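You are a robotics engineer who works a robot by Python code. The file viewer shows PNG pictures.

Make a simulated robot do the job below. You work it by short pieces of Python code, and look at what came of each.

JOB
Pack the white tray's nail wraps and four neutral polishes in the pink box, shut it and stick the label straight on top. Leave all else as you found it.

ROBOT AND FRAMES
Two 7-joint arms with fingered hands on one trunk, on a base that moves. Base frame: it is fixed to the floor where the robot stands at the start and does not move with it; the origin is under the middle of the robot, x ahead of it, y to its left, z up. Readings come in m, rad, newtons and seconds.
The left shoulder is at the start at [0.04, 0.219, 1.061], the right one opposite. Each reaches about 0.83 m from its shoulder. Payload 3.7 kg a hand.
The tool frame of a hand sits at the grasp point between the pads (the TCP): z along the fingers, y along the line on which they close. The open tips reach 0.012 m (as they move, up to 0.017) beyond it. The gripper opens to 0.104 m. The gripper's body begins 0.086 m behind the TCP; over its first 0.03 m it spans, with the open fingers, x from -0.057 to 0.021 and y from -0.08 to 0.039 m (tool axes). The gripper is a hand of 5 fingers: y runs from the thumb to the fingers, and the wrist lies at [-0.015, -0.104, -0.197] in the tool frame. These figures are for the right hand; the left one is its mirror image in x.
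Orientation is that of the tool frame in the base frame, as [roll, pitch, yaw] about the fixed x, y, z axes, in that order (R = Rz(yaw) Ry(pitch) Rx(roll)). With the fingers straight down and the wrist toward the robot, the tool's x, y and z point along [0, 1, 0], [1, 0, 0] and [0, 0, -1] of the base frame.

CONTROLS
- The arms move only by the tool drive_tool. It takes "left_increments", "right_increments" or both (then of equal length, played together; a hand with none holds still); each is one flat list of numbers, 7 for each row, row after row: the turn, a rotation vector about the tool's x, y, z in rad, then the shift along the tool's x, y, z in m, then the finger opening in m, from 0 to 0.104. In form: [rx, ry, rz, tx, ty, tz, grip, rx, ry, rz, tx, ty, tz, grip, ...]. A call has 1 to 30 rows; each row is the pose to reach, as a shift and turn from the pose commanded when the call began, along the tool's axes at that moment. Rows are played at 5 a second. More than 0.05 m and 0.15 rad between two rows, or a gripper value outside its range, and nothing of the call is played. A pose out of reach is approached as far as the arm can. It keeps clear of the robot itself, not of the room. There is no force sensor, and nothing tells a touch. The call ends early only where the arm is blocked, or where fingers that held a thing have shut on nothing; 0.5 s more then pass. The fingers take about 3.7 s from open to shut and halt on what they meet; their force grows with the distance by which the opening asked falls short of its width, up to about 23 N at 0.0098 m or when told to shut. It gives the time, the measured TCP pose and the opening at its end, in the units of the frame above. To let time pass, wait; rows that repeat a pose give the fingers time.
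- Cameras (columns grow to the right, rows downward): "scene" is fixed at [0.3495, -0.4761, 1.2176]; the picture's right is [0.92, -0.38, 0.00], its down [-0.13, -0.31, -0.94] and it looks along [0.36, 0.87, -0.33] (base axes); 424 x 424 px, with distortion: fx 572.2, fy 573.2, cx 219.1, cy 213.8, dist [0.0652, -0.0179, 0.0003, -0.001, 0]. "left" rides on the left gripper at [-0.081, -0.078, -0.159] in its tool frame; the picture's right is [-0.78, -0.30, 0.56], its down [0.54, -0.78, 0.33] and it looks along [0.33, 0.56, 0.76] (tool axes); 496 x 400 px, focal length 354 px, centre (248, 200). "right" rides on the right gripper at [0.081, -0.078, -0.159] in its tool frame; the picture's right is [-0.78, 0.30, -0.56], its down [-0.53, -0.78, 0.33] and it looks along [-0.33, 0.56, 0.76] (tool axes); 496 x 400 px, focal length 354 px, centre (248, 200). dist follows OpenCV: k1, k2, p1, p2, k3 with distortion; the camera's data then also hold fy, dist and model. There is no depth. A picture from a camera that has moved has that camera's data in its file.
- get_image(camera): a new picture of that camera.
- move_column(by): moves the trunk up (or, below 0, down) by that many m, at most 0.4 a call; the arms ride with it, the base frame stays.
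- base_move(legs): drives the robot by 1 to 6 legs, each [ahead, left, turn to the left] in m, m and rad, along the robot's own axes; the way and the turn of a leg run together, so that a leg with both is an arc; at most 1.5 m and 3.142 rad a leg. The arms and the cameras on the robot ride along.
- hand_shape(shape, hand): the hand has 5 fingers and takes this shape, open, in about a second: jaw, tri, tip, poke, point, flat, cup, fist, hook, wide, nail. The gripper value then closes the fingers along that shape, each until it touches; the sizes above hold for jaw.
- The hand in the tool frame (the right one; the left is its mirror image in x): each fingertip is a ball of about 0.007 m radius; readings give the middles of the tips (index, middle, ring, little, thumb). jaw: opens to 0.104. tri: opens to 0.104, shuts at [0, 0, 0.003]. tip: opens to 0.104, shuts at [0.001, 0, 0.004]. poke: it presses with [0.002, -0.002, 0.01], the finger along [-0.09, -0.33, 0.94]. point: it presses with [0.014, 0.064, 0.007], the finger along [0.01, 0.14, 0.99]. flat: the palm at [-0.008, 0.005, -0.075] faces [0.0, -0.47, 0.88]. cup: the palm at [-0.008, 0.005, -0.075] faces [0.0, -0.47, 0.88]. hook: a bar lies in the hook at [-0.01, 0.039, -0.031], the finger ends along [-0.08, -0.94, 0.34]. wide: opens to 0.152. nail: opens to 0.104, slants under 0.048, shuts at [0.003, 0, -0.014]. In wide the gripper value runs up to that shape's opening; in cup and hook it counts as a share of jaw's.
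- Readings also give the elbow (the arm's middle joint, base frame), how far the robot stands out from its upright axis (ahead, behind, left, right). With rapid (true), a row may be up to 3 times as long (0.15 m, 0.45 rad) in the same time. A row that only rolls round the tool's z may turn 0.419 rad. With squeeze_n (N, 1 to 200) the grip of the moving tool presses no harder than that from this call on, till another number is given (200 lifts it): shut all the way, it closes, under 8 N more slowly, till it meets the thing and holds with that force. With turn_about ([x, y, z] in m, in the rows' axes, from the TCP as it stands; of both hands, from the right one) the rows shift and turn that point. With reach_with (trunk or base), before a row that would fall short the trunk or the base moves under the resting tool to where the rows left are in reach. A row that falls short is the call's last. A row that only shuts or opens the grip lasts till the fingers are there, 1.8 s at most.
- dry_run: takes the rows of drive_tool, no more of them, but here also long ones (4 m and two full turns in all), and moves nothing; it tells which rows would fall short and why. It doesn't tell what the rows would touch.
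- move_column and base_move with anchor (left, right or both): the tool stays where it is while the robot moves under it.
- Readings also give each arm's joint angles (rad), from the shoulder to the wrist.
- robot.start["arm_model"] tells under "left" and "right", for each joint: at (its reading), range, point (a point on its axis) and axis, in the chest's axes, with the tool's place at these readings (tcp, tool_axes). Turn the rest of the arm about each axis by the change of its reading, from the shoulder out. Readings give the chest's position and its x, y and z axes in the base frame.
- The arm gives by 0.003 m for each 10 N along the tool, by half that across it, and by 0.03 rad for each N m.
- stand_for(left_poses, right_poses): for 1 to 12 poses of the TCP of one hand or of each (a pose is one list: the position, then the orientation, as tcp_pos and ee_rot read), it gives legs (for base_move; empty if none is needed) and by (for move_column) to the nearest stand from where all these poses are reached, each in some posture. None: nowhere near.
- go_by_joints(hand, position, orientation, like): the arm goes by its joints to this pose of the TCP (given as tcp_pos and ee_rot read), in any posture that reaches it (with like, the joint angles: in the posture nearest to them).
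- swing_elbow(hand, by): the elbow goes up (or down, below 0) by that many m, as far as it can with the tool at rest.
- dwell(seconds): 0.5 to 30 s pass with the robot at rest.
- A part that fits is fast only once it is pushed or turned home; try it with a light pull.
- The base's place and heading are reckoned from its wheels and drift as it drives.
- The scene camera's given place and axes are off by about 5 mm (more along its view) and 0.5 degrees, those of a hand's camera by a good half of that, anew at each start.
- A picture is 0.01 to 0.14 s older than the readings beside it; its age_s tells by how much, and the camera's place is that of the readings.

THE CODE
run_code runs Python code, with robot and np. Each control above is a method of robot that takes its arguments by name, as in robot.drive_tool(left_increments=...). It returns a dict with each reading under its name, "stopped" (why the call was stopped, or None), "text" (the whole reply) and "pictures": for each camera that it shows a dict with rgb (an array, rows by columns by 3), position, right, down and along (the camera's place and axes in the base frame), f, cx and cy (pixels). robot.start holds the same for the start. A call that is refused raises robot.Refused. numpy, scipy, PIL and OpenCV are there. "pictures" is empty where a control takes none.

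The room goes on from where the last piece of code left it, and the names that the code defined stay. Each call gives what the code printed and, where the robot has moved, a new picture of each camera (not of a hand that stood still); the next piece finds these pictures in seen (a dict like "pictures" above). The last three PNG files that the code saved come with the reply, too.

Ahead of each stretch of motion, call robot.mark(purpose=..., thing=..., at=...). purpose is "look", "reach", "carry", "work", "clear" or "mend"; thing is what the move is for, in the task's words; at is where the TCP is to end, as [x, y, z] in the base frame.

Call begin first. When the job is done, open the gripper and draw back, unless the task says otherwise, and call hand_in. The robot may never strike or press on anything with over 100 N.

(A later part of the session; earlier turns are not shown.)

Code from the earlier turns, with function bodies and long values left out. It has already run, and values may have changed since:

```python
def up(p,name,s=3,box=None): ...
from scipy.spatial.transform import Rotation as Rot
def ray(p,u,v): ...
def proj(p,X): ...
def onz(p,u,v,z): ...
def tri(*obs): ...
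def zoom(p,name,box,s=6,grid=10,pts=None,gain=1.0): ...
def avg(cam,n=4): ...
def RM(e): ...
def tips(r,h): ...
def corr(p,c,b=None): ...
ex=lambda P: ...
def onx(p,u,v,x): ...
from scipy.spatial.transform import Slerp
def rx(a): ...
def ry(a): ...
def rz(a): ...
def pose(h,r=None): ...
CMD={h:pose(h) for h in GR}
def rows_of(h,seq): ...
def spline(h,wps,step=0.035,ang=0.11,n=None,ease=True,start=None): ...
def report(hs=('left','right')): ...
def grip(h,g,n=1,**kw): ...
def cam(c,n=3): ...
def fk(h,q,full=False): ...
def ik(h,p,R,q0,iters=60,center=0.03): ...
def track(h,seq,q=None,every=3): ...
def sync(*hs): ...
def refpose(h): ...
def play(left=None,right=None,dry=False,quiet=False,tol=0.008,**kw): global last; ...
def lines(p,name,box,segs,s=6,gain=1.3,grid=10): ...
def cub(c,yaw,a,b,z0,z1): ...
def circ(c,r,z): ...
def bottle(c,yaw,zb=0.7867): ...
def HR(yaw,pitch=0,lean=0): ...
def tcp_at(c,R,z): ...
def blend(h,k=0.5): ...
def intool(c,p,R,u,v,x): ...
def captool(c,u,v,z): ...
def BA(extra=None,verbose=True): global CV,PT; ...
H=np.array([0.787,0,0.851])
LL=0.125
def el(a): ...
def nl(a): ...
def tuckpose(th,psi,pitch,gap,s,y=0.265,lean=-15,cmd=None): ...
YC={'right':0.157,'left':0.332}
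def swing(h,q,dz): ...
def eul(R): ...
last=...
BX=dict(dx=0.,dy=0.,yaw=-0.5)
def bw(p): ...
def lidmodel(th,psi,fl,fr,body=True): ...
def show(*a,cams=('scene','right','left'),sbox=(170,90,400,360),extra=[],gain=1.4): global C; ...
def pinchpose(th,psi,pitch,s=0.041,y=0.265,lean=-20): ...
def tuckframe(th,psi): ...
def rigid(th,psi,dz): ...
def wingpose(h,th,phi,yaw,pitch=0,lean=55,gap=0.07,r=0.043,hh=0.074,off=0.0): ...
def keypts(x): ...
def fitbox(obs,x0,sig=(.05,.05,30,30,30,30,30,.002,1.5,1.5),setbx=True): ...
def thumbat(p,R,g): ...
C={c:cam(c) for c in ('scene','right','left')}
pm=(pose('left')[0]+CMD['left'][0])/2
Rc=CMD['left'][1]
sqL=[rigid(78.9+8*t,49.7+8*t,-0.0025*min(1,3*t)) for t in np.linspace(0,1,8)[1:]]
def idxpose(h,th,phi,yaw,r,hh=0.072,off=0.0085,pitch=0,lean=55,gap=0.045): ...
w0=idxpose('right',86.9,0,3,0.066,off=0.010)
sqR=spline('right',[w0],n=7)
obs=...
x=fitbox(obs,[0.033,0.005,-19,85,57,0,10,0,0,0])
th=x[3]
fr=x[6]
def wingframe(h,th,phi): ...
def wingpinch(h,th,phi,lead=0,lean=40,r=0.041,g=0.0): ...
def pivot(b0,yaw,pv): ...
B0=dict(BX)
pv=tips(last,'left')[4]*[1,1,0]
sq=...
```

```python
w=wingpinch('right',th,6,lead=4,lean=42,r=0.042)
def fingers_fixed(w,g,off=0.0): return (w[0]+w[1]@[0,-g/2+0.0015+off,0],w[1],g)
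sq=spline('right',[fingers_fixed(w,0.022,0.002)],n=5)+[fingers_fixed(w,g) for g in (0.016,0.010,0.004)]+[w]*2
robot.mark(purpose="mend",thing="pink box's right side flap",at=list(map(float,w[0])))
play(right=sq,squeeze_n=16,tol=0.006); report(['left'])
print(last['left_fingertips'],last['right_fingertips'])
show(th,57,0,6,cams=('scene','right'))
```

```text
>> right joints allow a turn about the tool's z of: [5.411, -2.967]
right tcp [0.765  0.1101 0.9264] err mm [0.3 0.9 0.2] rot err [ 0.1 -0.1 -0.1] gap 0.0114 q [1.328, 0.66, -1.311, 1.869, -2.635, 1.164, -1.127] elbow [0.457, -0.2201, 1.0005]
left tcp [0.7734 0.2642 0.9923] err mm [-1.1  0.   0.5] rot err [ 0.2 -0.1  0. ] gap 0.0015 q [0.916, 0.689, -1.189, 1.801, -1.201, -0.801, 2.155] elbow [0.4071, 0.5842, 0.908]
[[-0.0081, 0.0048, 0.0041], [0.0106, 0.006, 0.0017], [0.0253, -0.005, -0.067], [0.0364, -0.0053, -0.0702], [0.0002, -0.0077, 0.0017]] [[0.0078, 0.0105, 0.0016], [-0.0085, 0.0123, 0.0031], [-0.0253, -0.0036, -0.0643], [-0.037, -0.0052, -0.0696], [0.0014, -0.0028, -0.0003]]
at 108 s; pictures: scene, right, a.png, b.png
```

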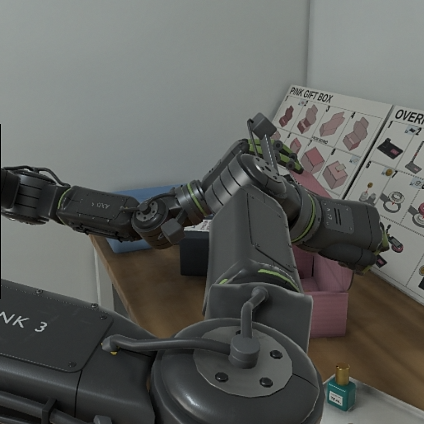

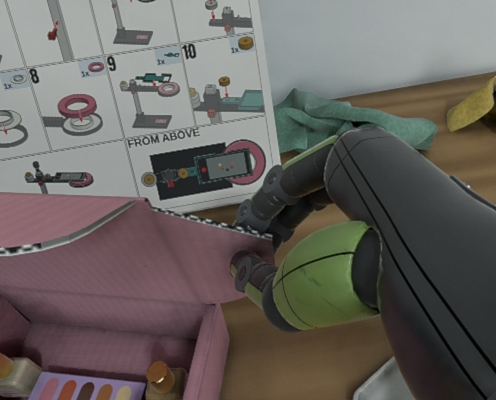

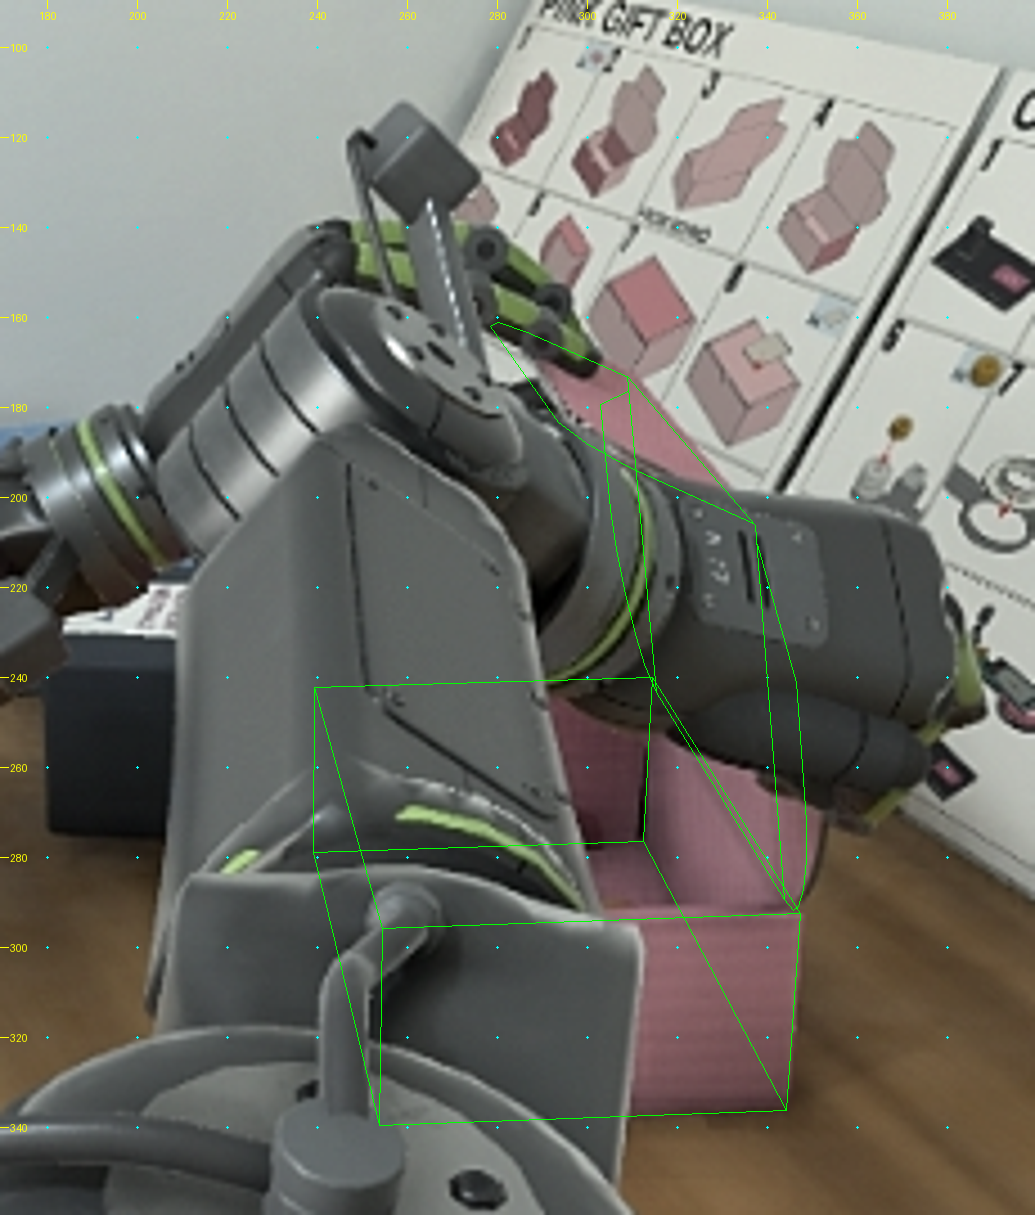

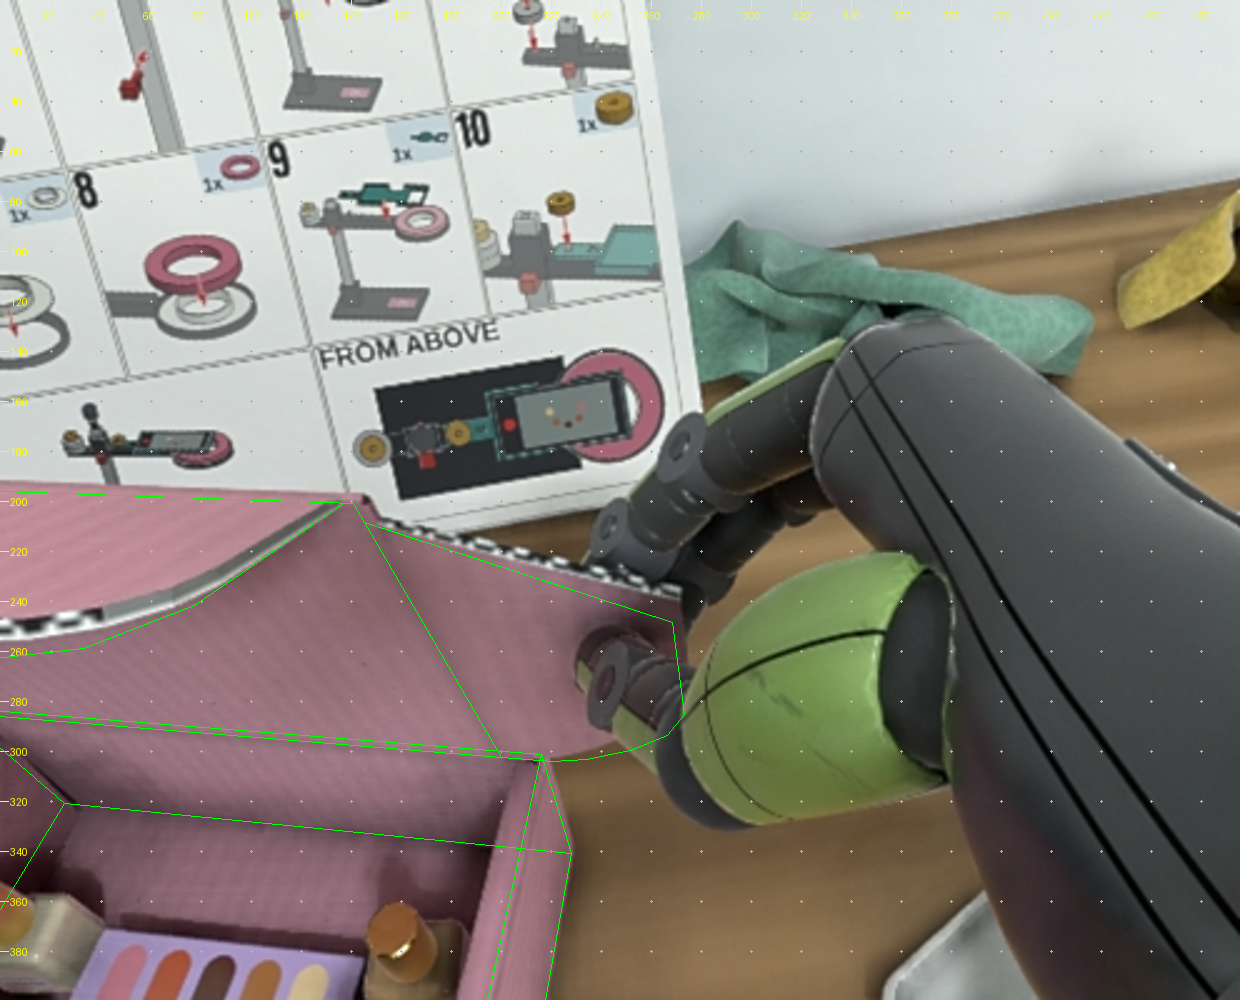

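```python
def setbox(b0,th0,yaw,th_):
    b=pivot(b0,yaw,pv); d=rz(yaw)@(LL*(el(th0)-el(th_))); b['dx']+=d[0]; b['dy']+=d[1]; BX.update(b)
B0=dict(BX); th0=82.7; pv=tips(last,'left')[4]*[1,1,0]
cw0,Fw0=wingframe('right',th0,1.5); pr0,Rr0=CMD['right']
def wrigid(yaw,th_,phi):
    setbox(B0,th0,yaw,th_); c,F=wingframe('right',th_,phi); D=F@Fw0.T; return (c+D@(pr0-cw0),D@Rr0,0.0)
sq=[wrigid(-18.4+9*t,th0+2*t,1.5+35*t) for t in np.linspace(0,1,7)[1:]]
robot.mark(purpose="work",thing="pink box's right side flap",at=list(map(float,sq[-1][0])))
play(right=sq,tol=0.008); report(['left'])
print(last['left_fingertips'],last['right_fingertips'])
show(84.7,55,0,36.5,cams=('scene','right'))
```

```text
>> right joints allow a turn about the tool's z of: [4.363, -0.524]
right tcp [0.7658 0.1243 0.9255] err mm [ 0.7 -0.5  1. ] rot err [-0.  -0.2 -0.3] gap 0.0093 q [1.401, 0.421, -1.415, 1.803, -2.745, 1.644, -0.679] elbow [0.4925, -0.1526, 1.0113]
left tcp [0.7742 0.267  0.9931] err mm [-0.3  2.8  1.3] rot err [ 0.2 -0.1  0.2] gap 0.0015 q [0.915, 0.691, -1.189, 1.799, -1.203, -0.805, 2.157] elbow [0.4081, 0.5872, 0.9124]
[[-0.0081, 0.0048, 0.0041], [0.0106, 0.006, 0.0017], [0.0253, -0.005, -0.067], [0.0364, -0.0053, -0.0702], [0.0021, -0.0075, 0.0021]] [[0.0088, 0.0102, 0.0025], [-0.0087, 0.0136, 0.0042], [-0.0253, -0.0036, -0.0643], [-0.037, -0.0052, -0.0696], [-0.0017, -0.0008, -0.0006]]
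at 110 s; pictures: scene, right, left, a.png, b.png
```

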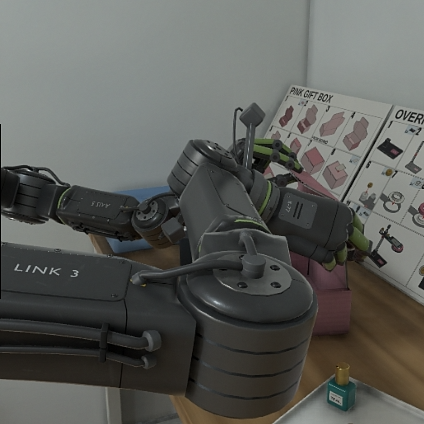

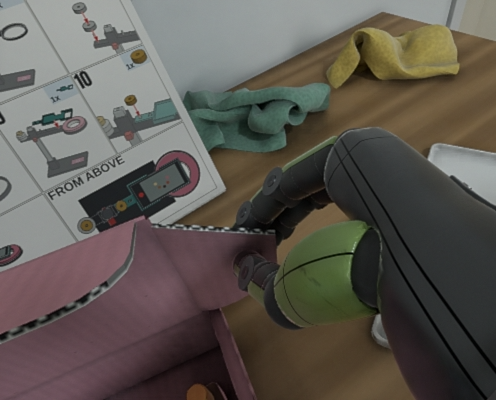

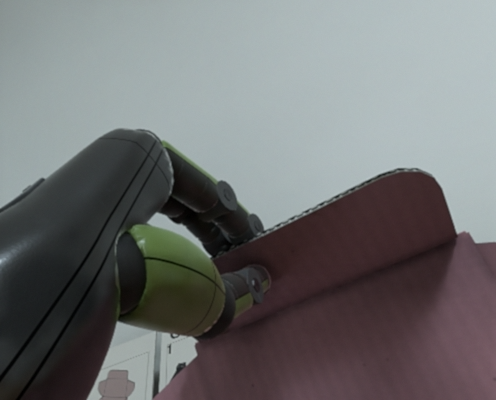

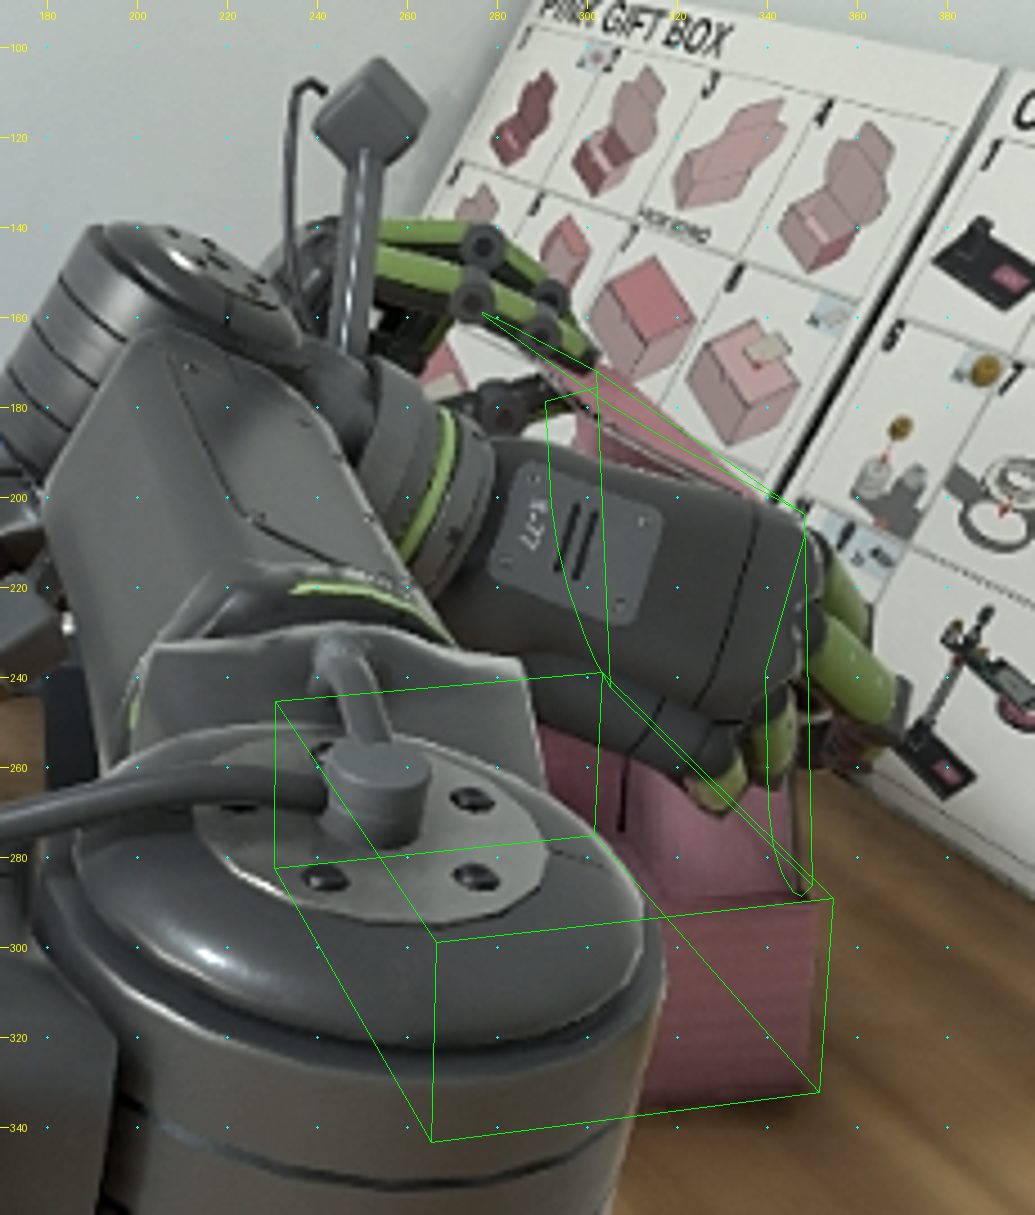

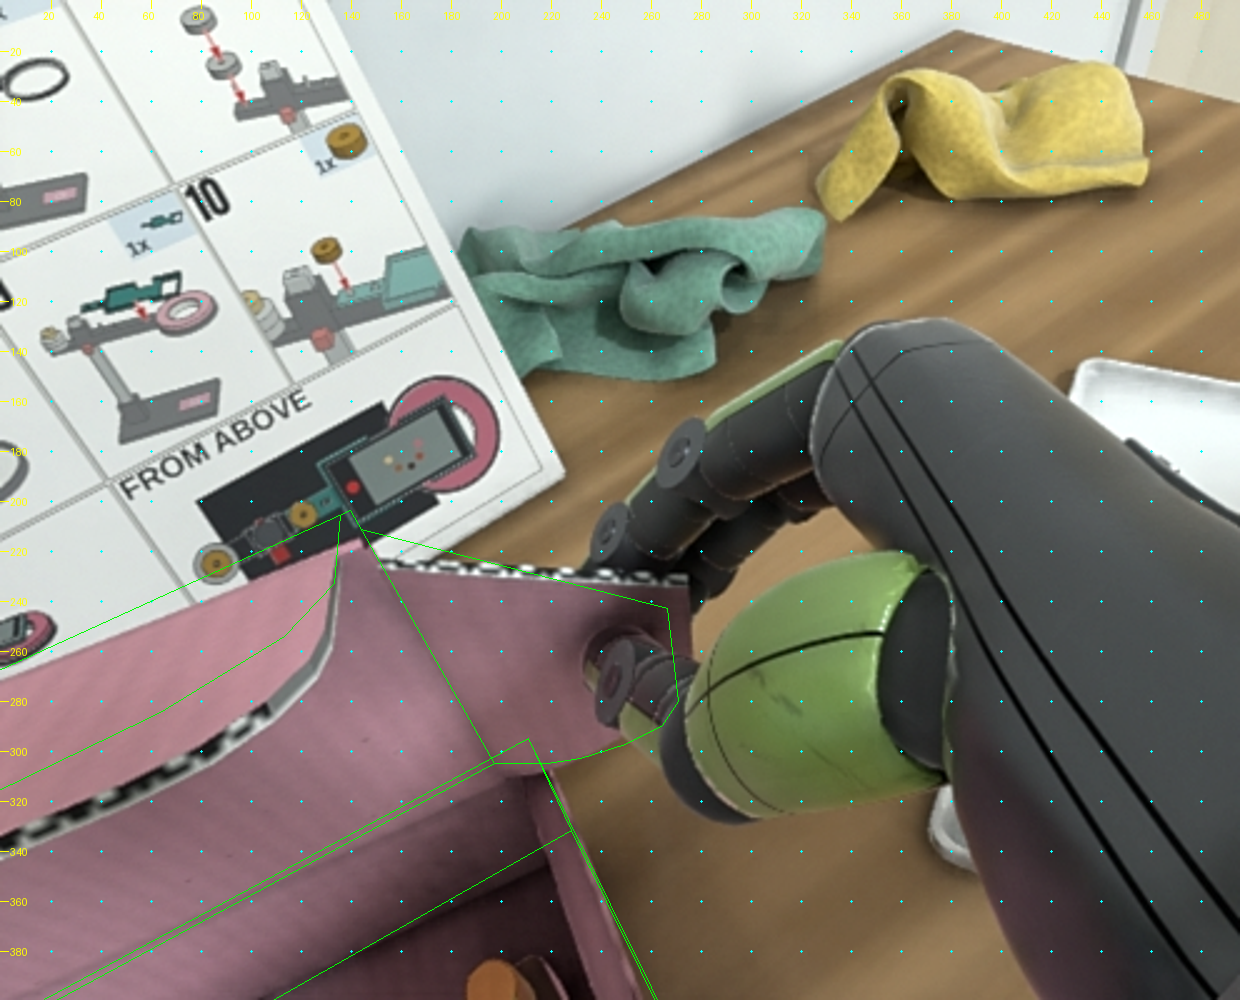

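```python
C={c:cam(c,6) for c in ('scene','right','left')}
zoom(C['right'],'a.png',(120,200,290,370),8,gain=2.0)
zoom(C['scene'],'b.png',(285,240,375,345),11,gain=1.8)
zoom(C['left'],'c.png',(150,130,496,400),3.5,gain=1.5,grid=20)
```

```text
at 110 s; pictures: a.png, b.png, c.png
```

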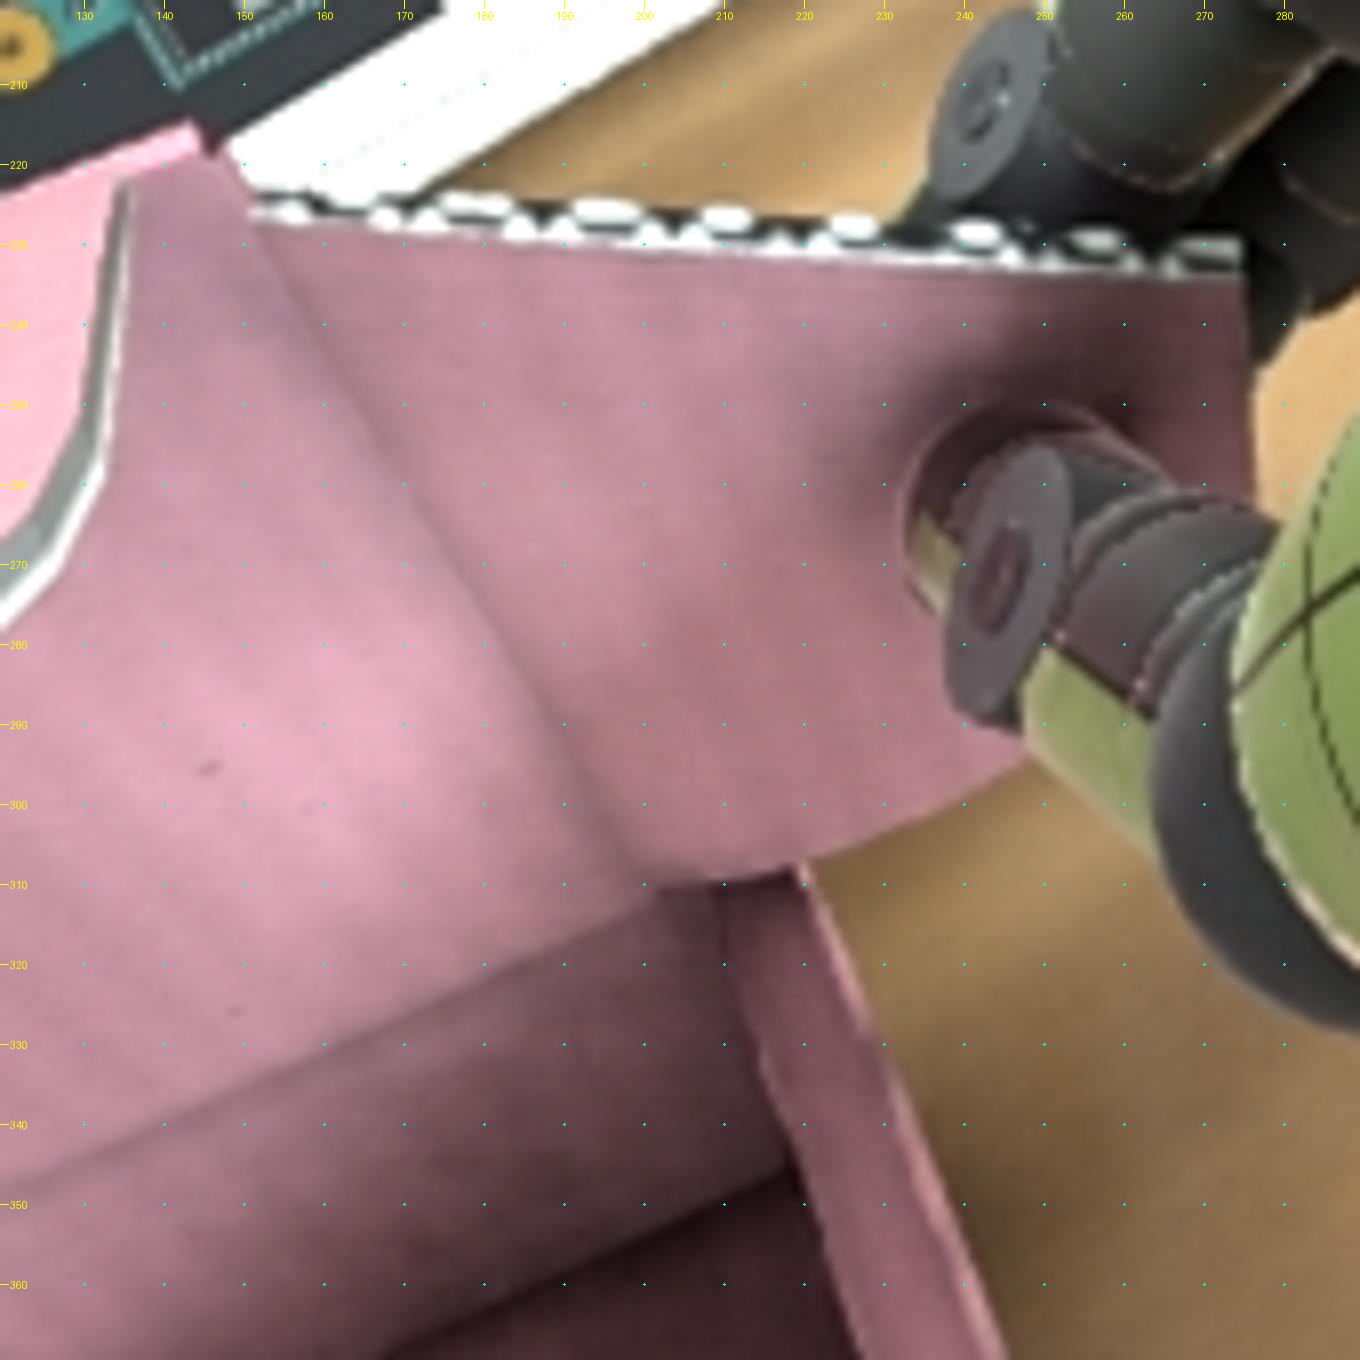

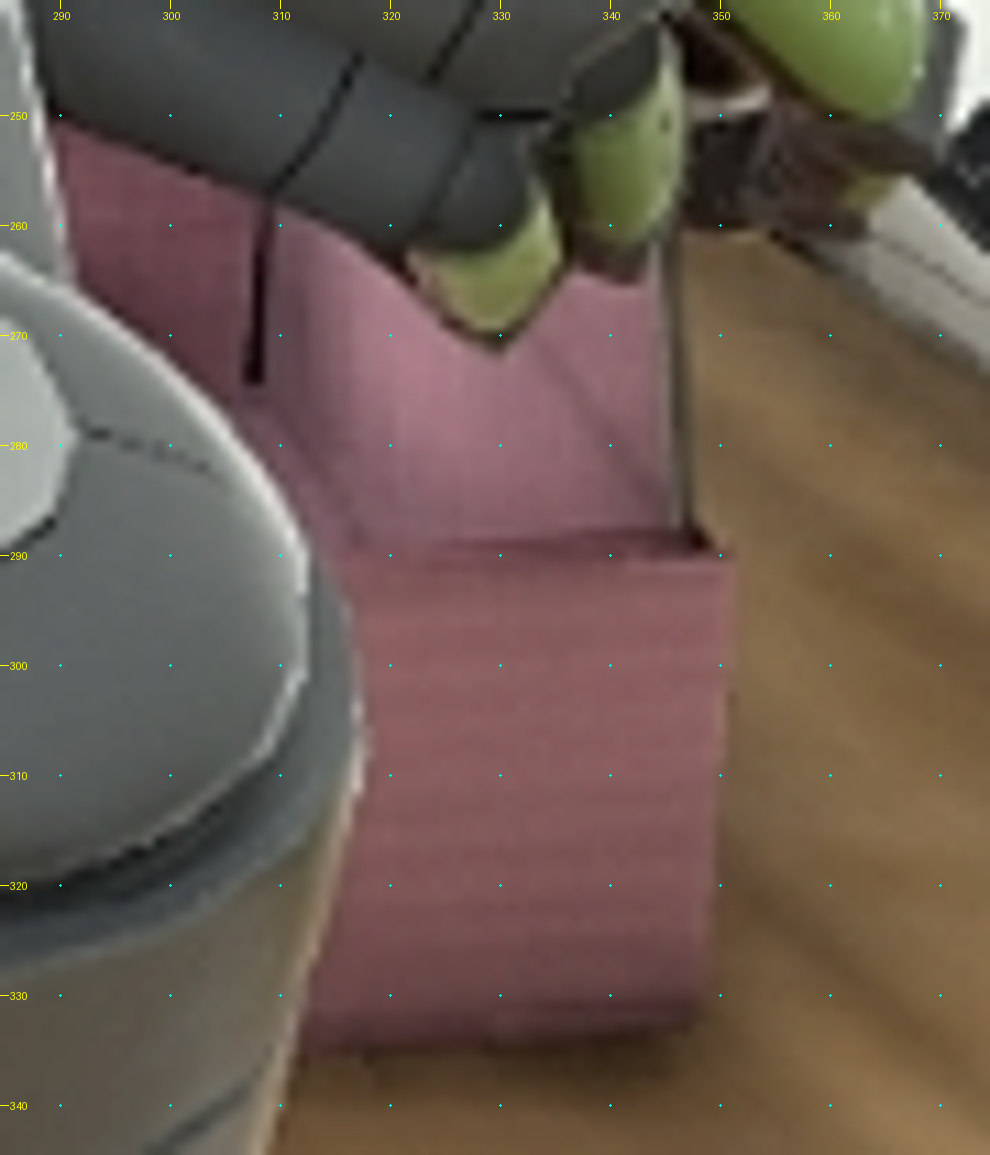

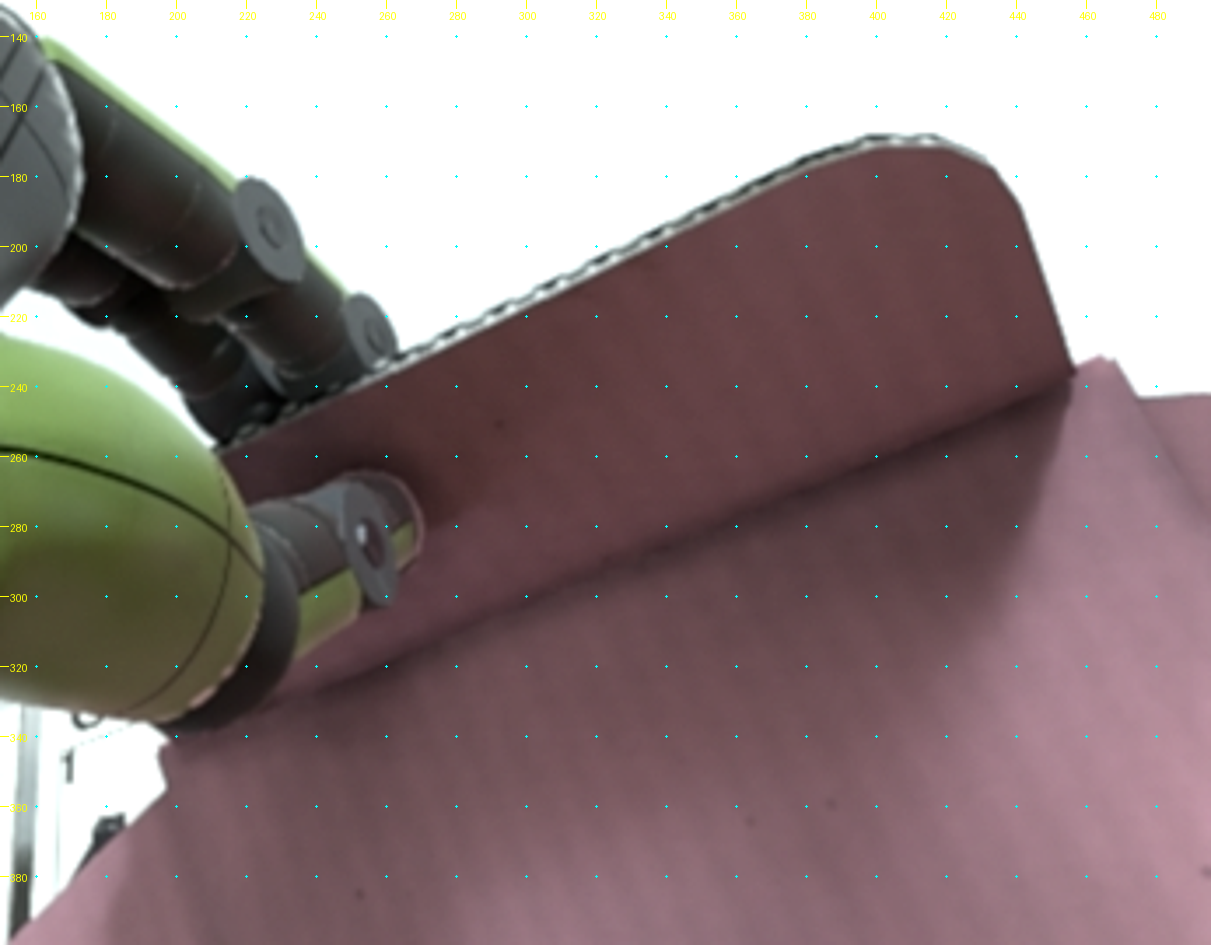

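```python
obs=[('right','cR',(145,217.5)),('right','wR2',(274.7,231.5)),('scene','BRb',(348,333)),('scene','BRt',(351.5,290.3)),('scene','BLi',(308,275.5)),('left','cR',(467,232)),('left','cL',(195,344)),('left','tR',(380,175))]
x=fitbox(obs,[0.036,0.005,-14,83,55,0,20,0,0,0],sig=(.02,.02,30,30,30,30,30,.001,1,1))
B0=dict(BX); th0=x[3]; fr0=x[6]; y0=x[2]
pv=(CMD['left'][0]+CMD['left'][1]@[0,0,0.003])*[1,1,0]+[0,0.001,0]
B0['dy']-=0.0015
BX.update(dx=x[0],dy=x[1],yaw=x[2]); cw0,Fw0=wingframe('right',th0,fr0)
pr0,Rr0=CMD['right']; gp=np.array([0,0.0055,0.002]); g0=pose('right')[0]*.5+pr0*.5+Rr0@gp
print('grip in wing',Fw0.T@(g0-cw0))
def wsemi(yaw,th_,phi,lag):
    setbox(B0,th0,yaw,th_); c,F=wingframe('right',th_,phi); D=F@Fw0.T; R=F@rz(lag)@Fw0.T@Rr0; return (c+D@(g0-cw0)-R@gp,R,0.0)
sq=[wsemi(y0+(-2-y0)*t,th0+(86-th0)*t,fr0+(62-fr0)*t,17*t) for t in np.linspace(0,1,8)[1:]]
print([s[0] for s in sq]); track('right',sq,every=6)
robot.mark(purpose="work",thing="pink box's right side flap",at=list(map(float,sq[-1][0])))
play(right=sq,tol=0.008); report(['left'])
print(last['left_fingertips'],last['right_fingertips'])
show(86,57,0,62,cams=('scene','right'))
```

```text
{'dx': 0.0385, 'dy': 0.0072, 'yaw': -14.5527, 'th': 81.73, 'psi': 53.7202, 'fl': -0.0, 'fr': 17.4646, 'dz': -0.0007, 'ra': -0.2912, 'rb': 0.8059}
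[-1.3  1.6 -1.8  0.3 -0.1  1.   0.1  0.4  0.4  1.5 -1.  -1.   1.7 -0.8  1.9 -1.2]
grip in wing [-0.0004 -0.039   0.0015]
[array([0.7661, 0.1256, 0.9248]), array([0.7668, 0.1284, 0.9247]), array([0.7677, 0.1314, 0.9246]), array([0.7687, 0.1347, 0.9247]), array([0.7699, 0.1382, 0.9249]), array([0.7712, 0.142 , 0.9251]), array([0.7727, 0.1459, 0.9254])]
0 [ 1.53  0.41 -1.57  1.78 -2.63  1.61 -0.54] 0.0 elbow [ 0.5  -0.15  1.05] wrist [0.58 0.14 1.05]
6 [ 1.85  0.17 -1.93  1.58 -2.21  1.55 -0.18] 0.0 elbow [ 0.51 -0.08  1.14] wrist [0.6  0.19 1.06]
>> right joints allow a turn about the tool's z of: [4.538, -1.047]
right tcp [0.7723 0.1456 0.9242] err mm [-0.4 -0.3 -1.2] rot err [-0.3 -0.1 -0.4] gap 0.0088 q [1.571, 0.222, -1.576, 1.581, -2.513, 1.777, -0.394] elbow [0.5135, -0.0928, 1.0585]
left tcp [0.7747 0.2668 0.992 ] err mm [0.2 2.6 0.2] rot err [0.1 0.  0.2] gap 0.003 q [0.923, 0.693, -1.194, 1.805, -1.19, -0.812, 2.149] elbow [0.4085, 0.5862, 0.9099]
[[-0.0058, 0.0055, 0.004], [0.011, 0.0052, 0.0017], [0.0253, -0.005, -0.067], [0.0364, -0.0053, -0.0702], [0.0026, -0.0085, 0.0017]] [[0.0088, 0.0102, 0.0025], [-0.0084, 0.0114, 0.0029], [-0.0253, -0.0036, -0.0643], [-0.037, -0.0052, -0.0696], [0.0014, -0.0017, -0.0001]]
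at 112 s; pictures: scene, right, a.png, b.png
```

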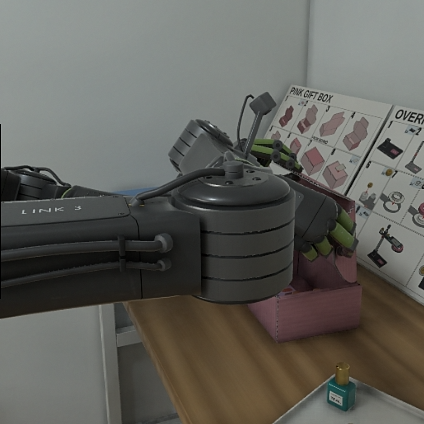

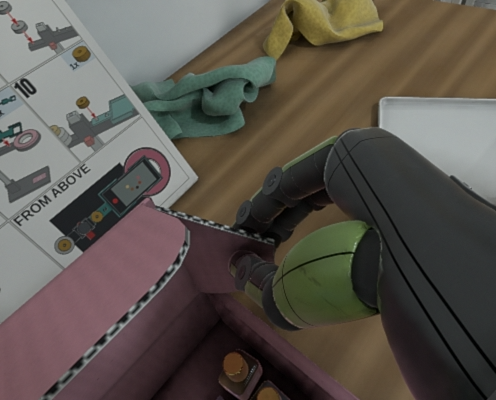

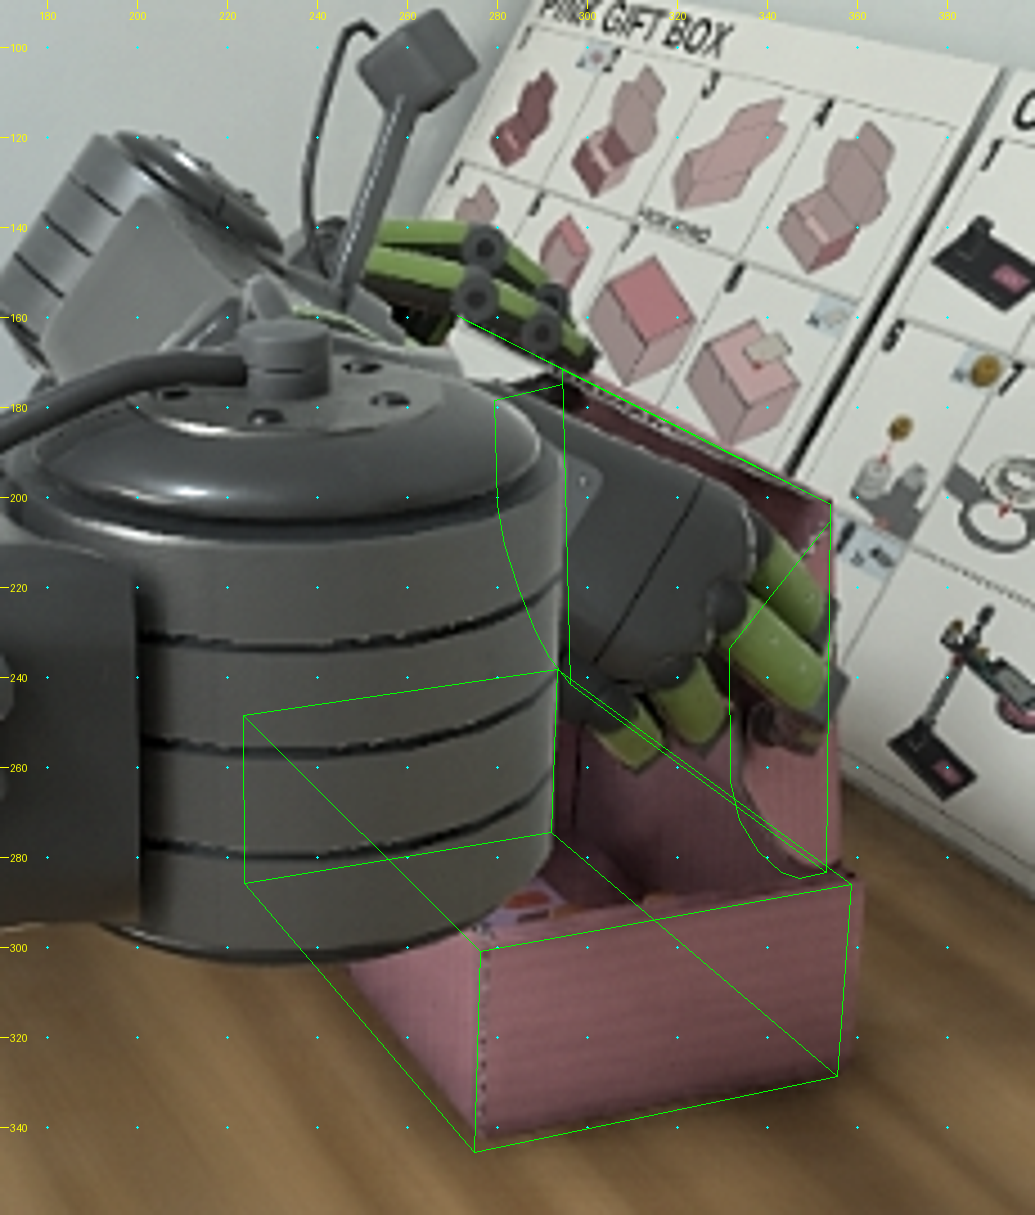

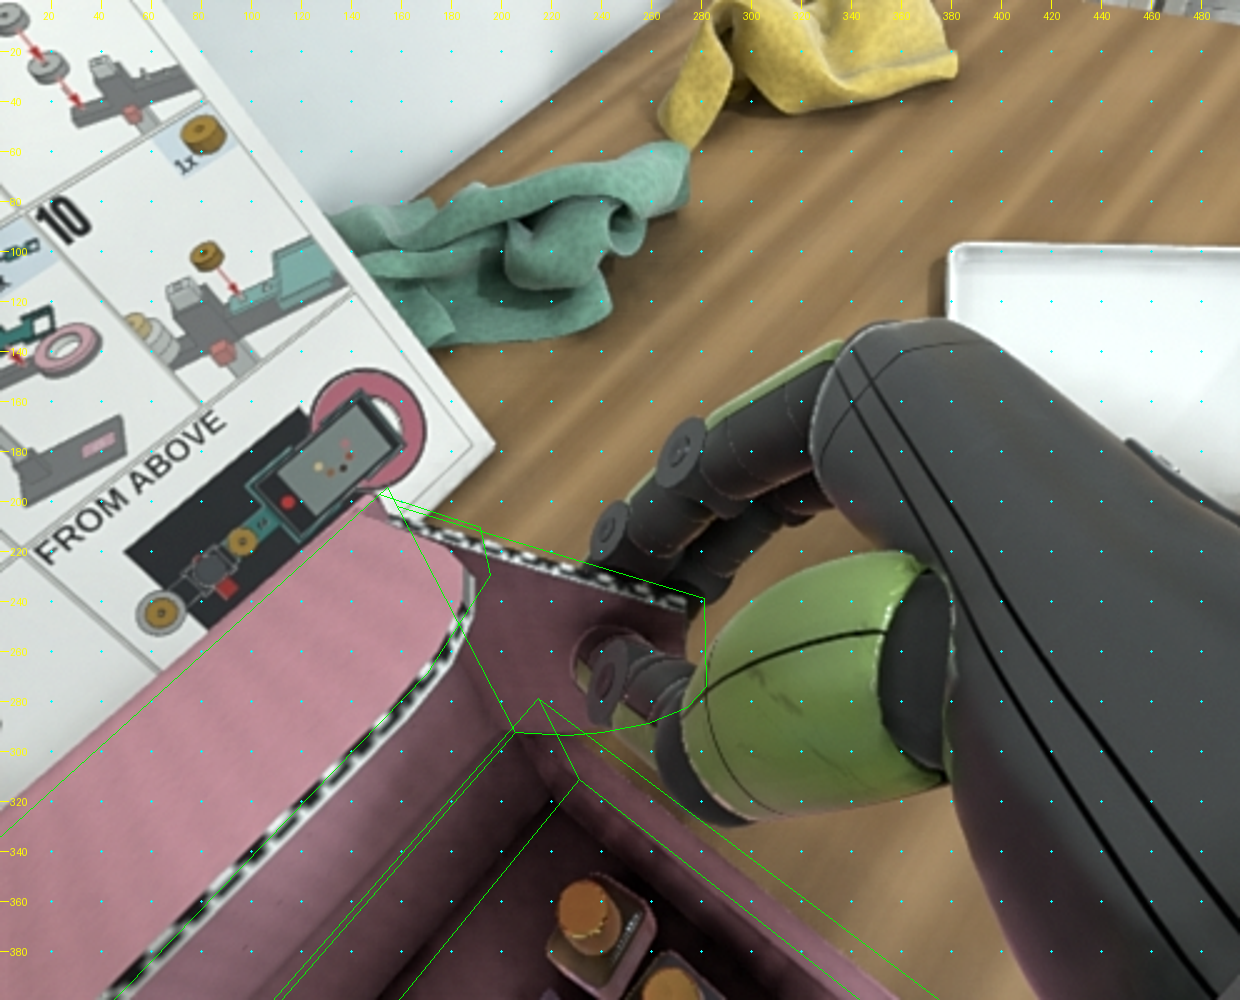

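```python
obs=[('right','cR',(148.5,199)),('right','wR2',(274.5,242)),('scene','BRb',(358,328)),('scene','BRt',(361.5,285)),('scene','FRt',(278.5,298.5)),('scene','FRb',(277.5,343)),('scene','cR',(354,201))]
x=fitbox(obs,[0.033,0.005,-2,85,55,0,60,0,0,0],sig=(.02,.02,30,30,30,30,30,.001,1,1)); th=x[3]; fr0=x[6]
cw,Fw=wingframe('right',th,fr0); T=tips(last,'right'); print([Fw.T@(t-cw) for t in T[[0,1,4]]])
Rs=CMD['right'][1]; Re=rz(x[2])@HR(-30,0,48); sl=Slerp([0,1],Rot.from_matrix([Rs,Re]))
def wingpush(h,th,phi,R,r,g,dh=0.0,off=0.007):
    sg=-1 if h=='right' else 1; c,F=wingframe(h,th,phi); n=F[:,0]
    return (c+F@[off,sg*r,dh]+n*abs(0.009*R[:,0]@n)-R@[0,g/2+0.007,0.0035],R,g)
sq=[wingpush('right',th,fr0+(118-fr0)*t,sl(t).as_matrix(),0.040-0.002*t,min(0.03,0.009+0.04*t)) for t in np.linspace(0,1,9)[1:]]
print(CMD['right'][0],[s[0] for s in sq])
robot.mark(purpose="work",thing="pink box's right side flap",at=list(map(float,sq[-1][0])))
play(right=sq,tol=0.008); report(['left'])
print(last['left_fingertips'],last['right_fingertips'])
show(th,57,0,118,cams=('scene','right'))
```

```text
{'dx': 0.0399, 'dy': 0.0058, 'yaw': -3.0087, 'th': 83.4832, 'psi': 55.0, 'fl': -0.0, 'fr': 60.3188, 'dz': -0.0004, 'ra': -0.2374, 'rb': 0.2991}
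[ 0.1 -0.3 -0.1 -0.  -0.  -0.4 -0.1 -0.1  0.2  0.  -0.3  0.  -0.5  0.4]
[array([ 0.0056, -0.0361,  0.0073]), array([ 0.0047, -0.0494, -0.0037]), array([-0.0072, -0.0421,  0.0053])]
[0.7727 0.1459 0.9254] [array([0.7708, 0.1514, 0.9233]), array([0.7669, 0.1562, 0.9231]), array([0.7631, 0.1609, 0.9229]), array([0.7592, 0.1656, 0.9228]), array([0.7569, 0.1687, 0.9226]), array([0.7555, 0.1716, 0.9225]), array([0.7548, 0.1747, 0.9224]), array([0.7547, 0.1779, 0.9223])]
>> right joints allow a turn about the tool's z of: [4.712, -0.349]
right tcp [0.7549 0.1789 0.9231] err mm [0.2 1.  0.8] rot err [ 0.  0. -0.] gap 0.0311 q [1.604, 0.496, -1.655, 1.817, -2.543, 1.15, -0.684] elbow [0.4906, -0.1735, 1.0667]
left tcp [0.7747 0.2663 0.992 ] err mm [0.2 2.1 0.2] rot err [0.1 0.  0.1] gap 0.001 q [0.923, 0.695, -1.194, 1.806, -1.19, -0.81, 2.15] elbow [0.4086, 0.588, 0.9116]
[[-0.0071, 0.005, 0.0041], [0.0091, 0.0049, 0.0019], [0.0253, -0.005, -0.067], [0.0364, -0.0053, -0.0702], [0.0026, -0.0085, 0.0017]] [[0.0092, 0.0236, 0.004], [-0.0087, 0.022, 0.0039], [-0.0252, -0.0067, -0.056], [-0.0367, -0.0078, -0.0618], [0.0001, -0.0225, 0.0025]]
at 114 s; pictures: scene, right, a.png, b.png
```

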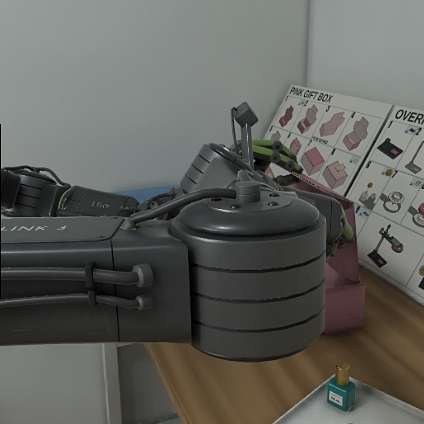

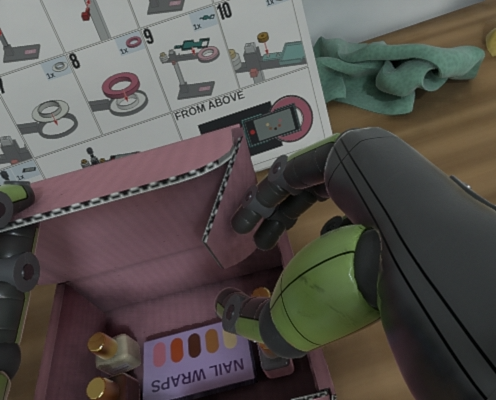

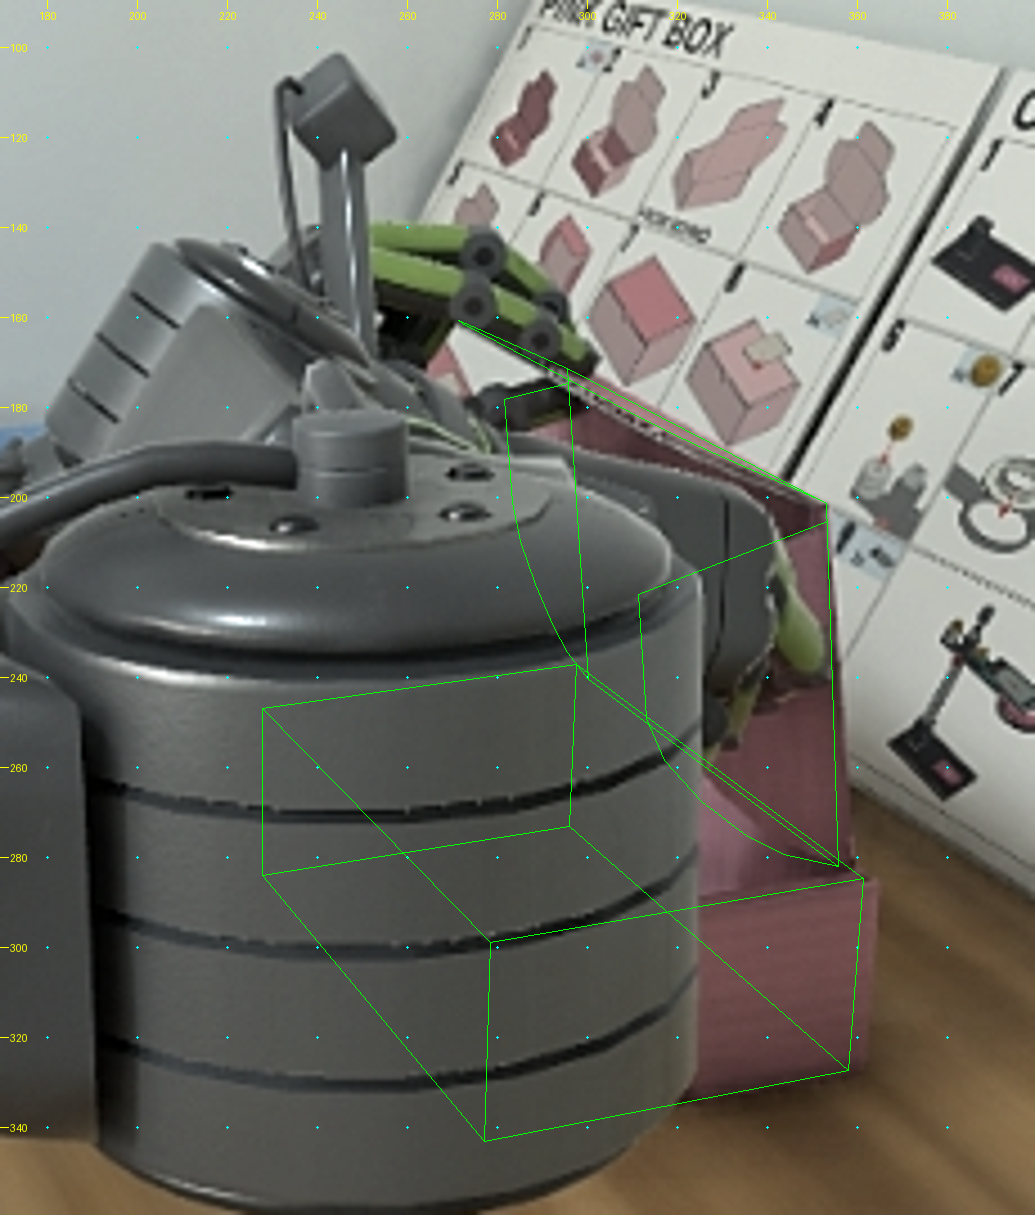

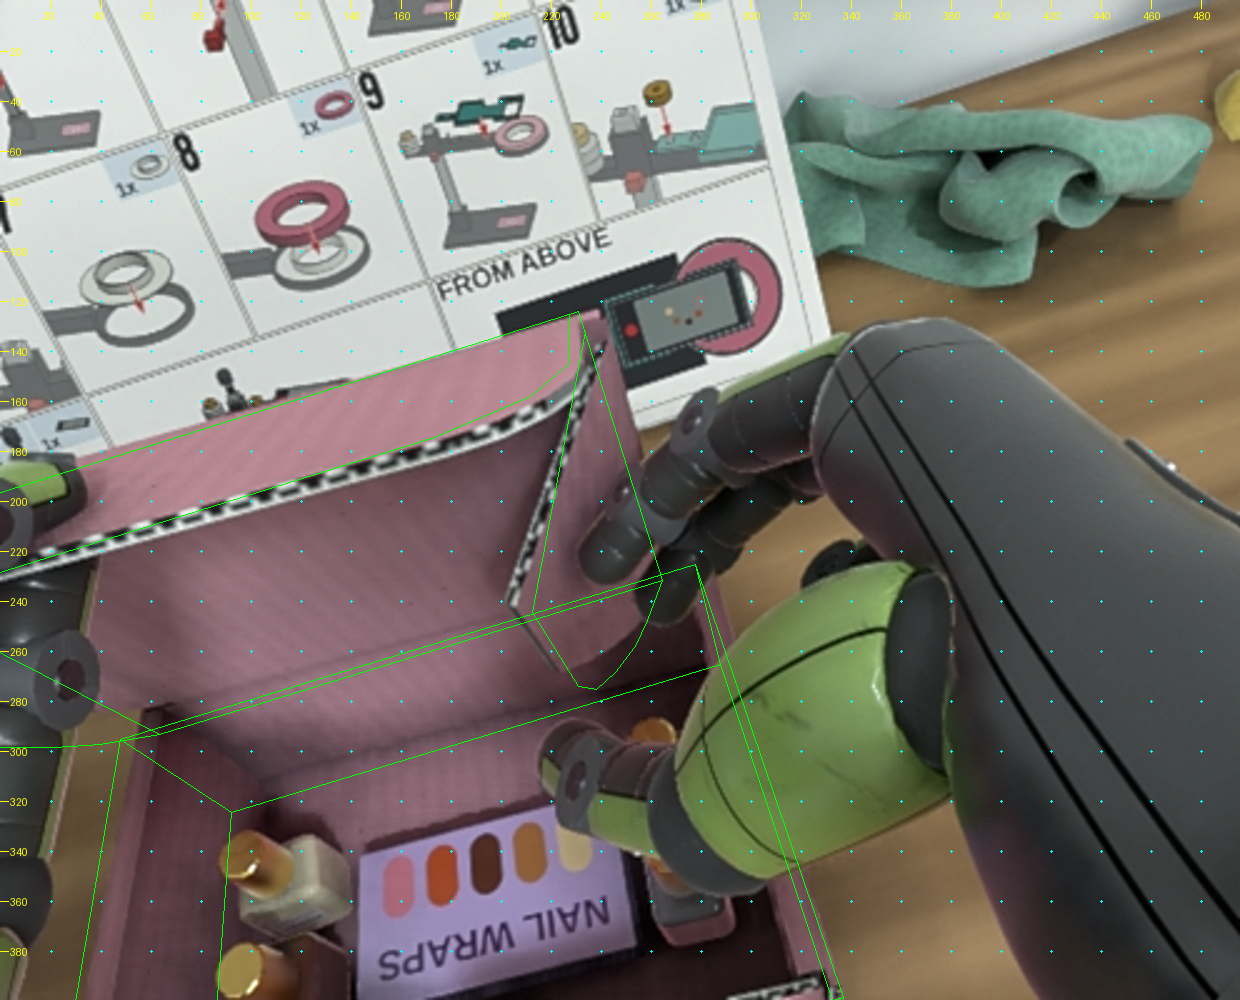

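```python
obs=[('right','cR',(240,125)),('right','wR2',(204.5,241.5)),('right','wR1',(222,267)),('scene','BRb',(361.5,328)),('scene','BRt',(365,285)),('right','BLt',(56.5,283)),('right','BLi',(104,311)),('right','FRt',(332,394)),('scene','cR',(353.5,202))]
x=fitbox(obs,[0.045,0.0,-4,80,55,0,120,0,0,0],sig=(.02,.02,30,30,30,30,30,.001,1,1)); th=x[3]
p0,R0_=CMD['right']
sq=spline('right',[(p0+[-0.008,-0.03,0],rz(4)@R0_,0.03),(p0+[-0.03,-0.065,0.0],HR(-22,0,45),0.035)],step=0.014)
robot.mark(purpose="clear",thing="pink box's right side flap",at=list(map(float,sq[-1][0])))
play(right=sq,tol=0.008); report(['left'])
show(th,55,0,95,cams=('scene','right'))
```

```text
{'dx': 0.0472, 'dy': 0.0039, 'yaw': -5.5138, 'th': 81.2737, 'psi': 55.0, 'fl': 0.0, 'fr': 125.8452, 'dz': -0.0, 'ra': 0.1562, 'rb': -0.166}
[-0.8  0.1 -0.8 -0.5  0.7  1.1 -0.1  0.5 -0.2  0.9 -1.7 -1.5  0.8  0.   1.2 -0.3  0.   0.9]
>> right joints allow a turn about the tool's z of: [6.283, -3.142]
right tcp [0.7256 0.1142 0.9217] err mm [ 0.9  1.3 -0.6] rot err [ 0.3 -0.1 -0.1] gap 0.0355 q [1.641, 0.775, -1.681, 1.958, -2.405, 0.911, -0.962] elbow [0.4407, -0.2518, 1.0714]
left tcp [0.7747 0.2633 0.9925] err mm [ 0.2 -0.9  0.7] rot err [0.1 0.  0. ] gap 0.0009 q [0.925, 0.691, -1.196, 1.805, -1.19, -0.806, 2.152] elbow [0.4096, 0.5868, 0.9115]
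at 116 s; pictures: scene, right, a.png, b.png
```

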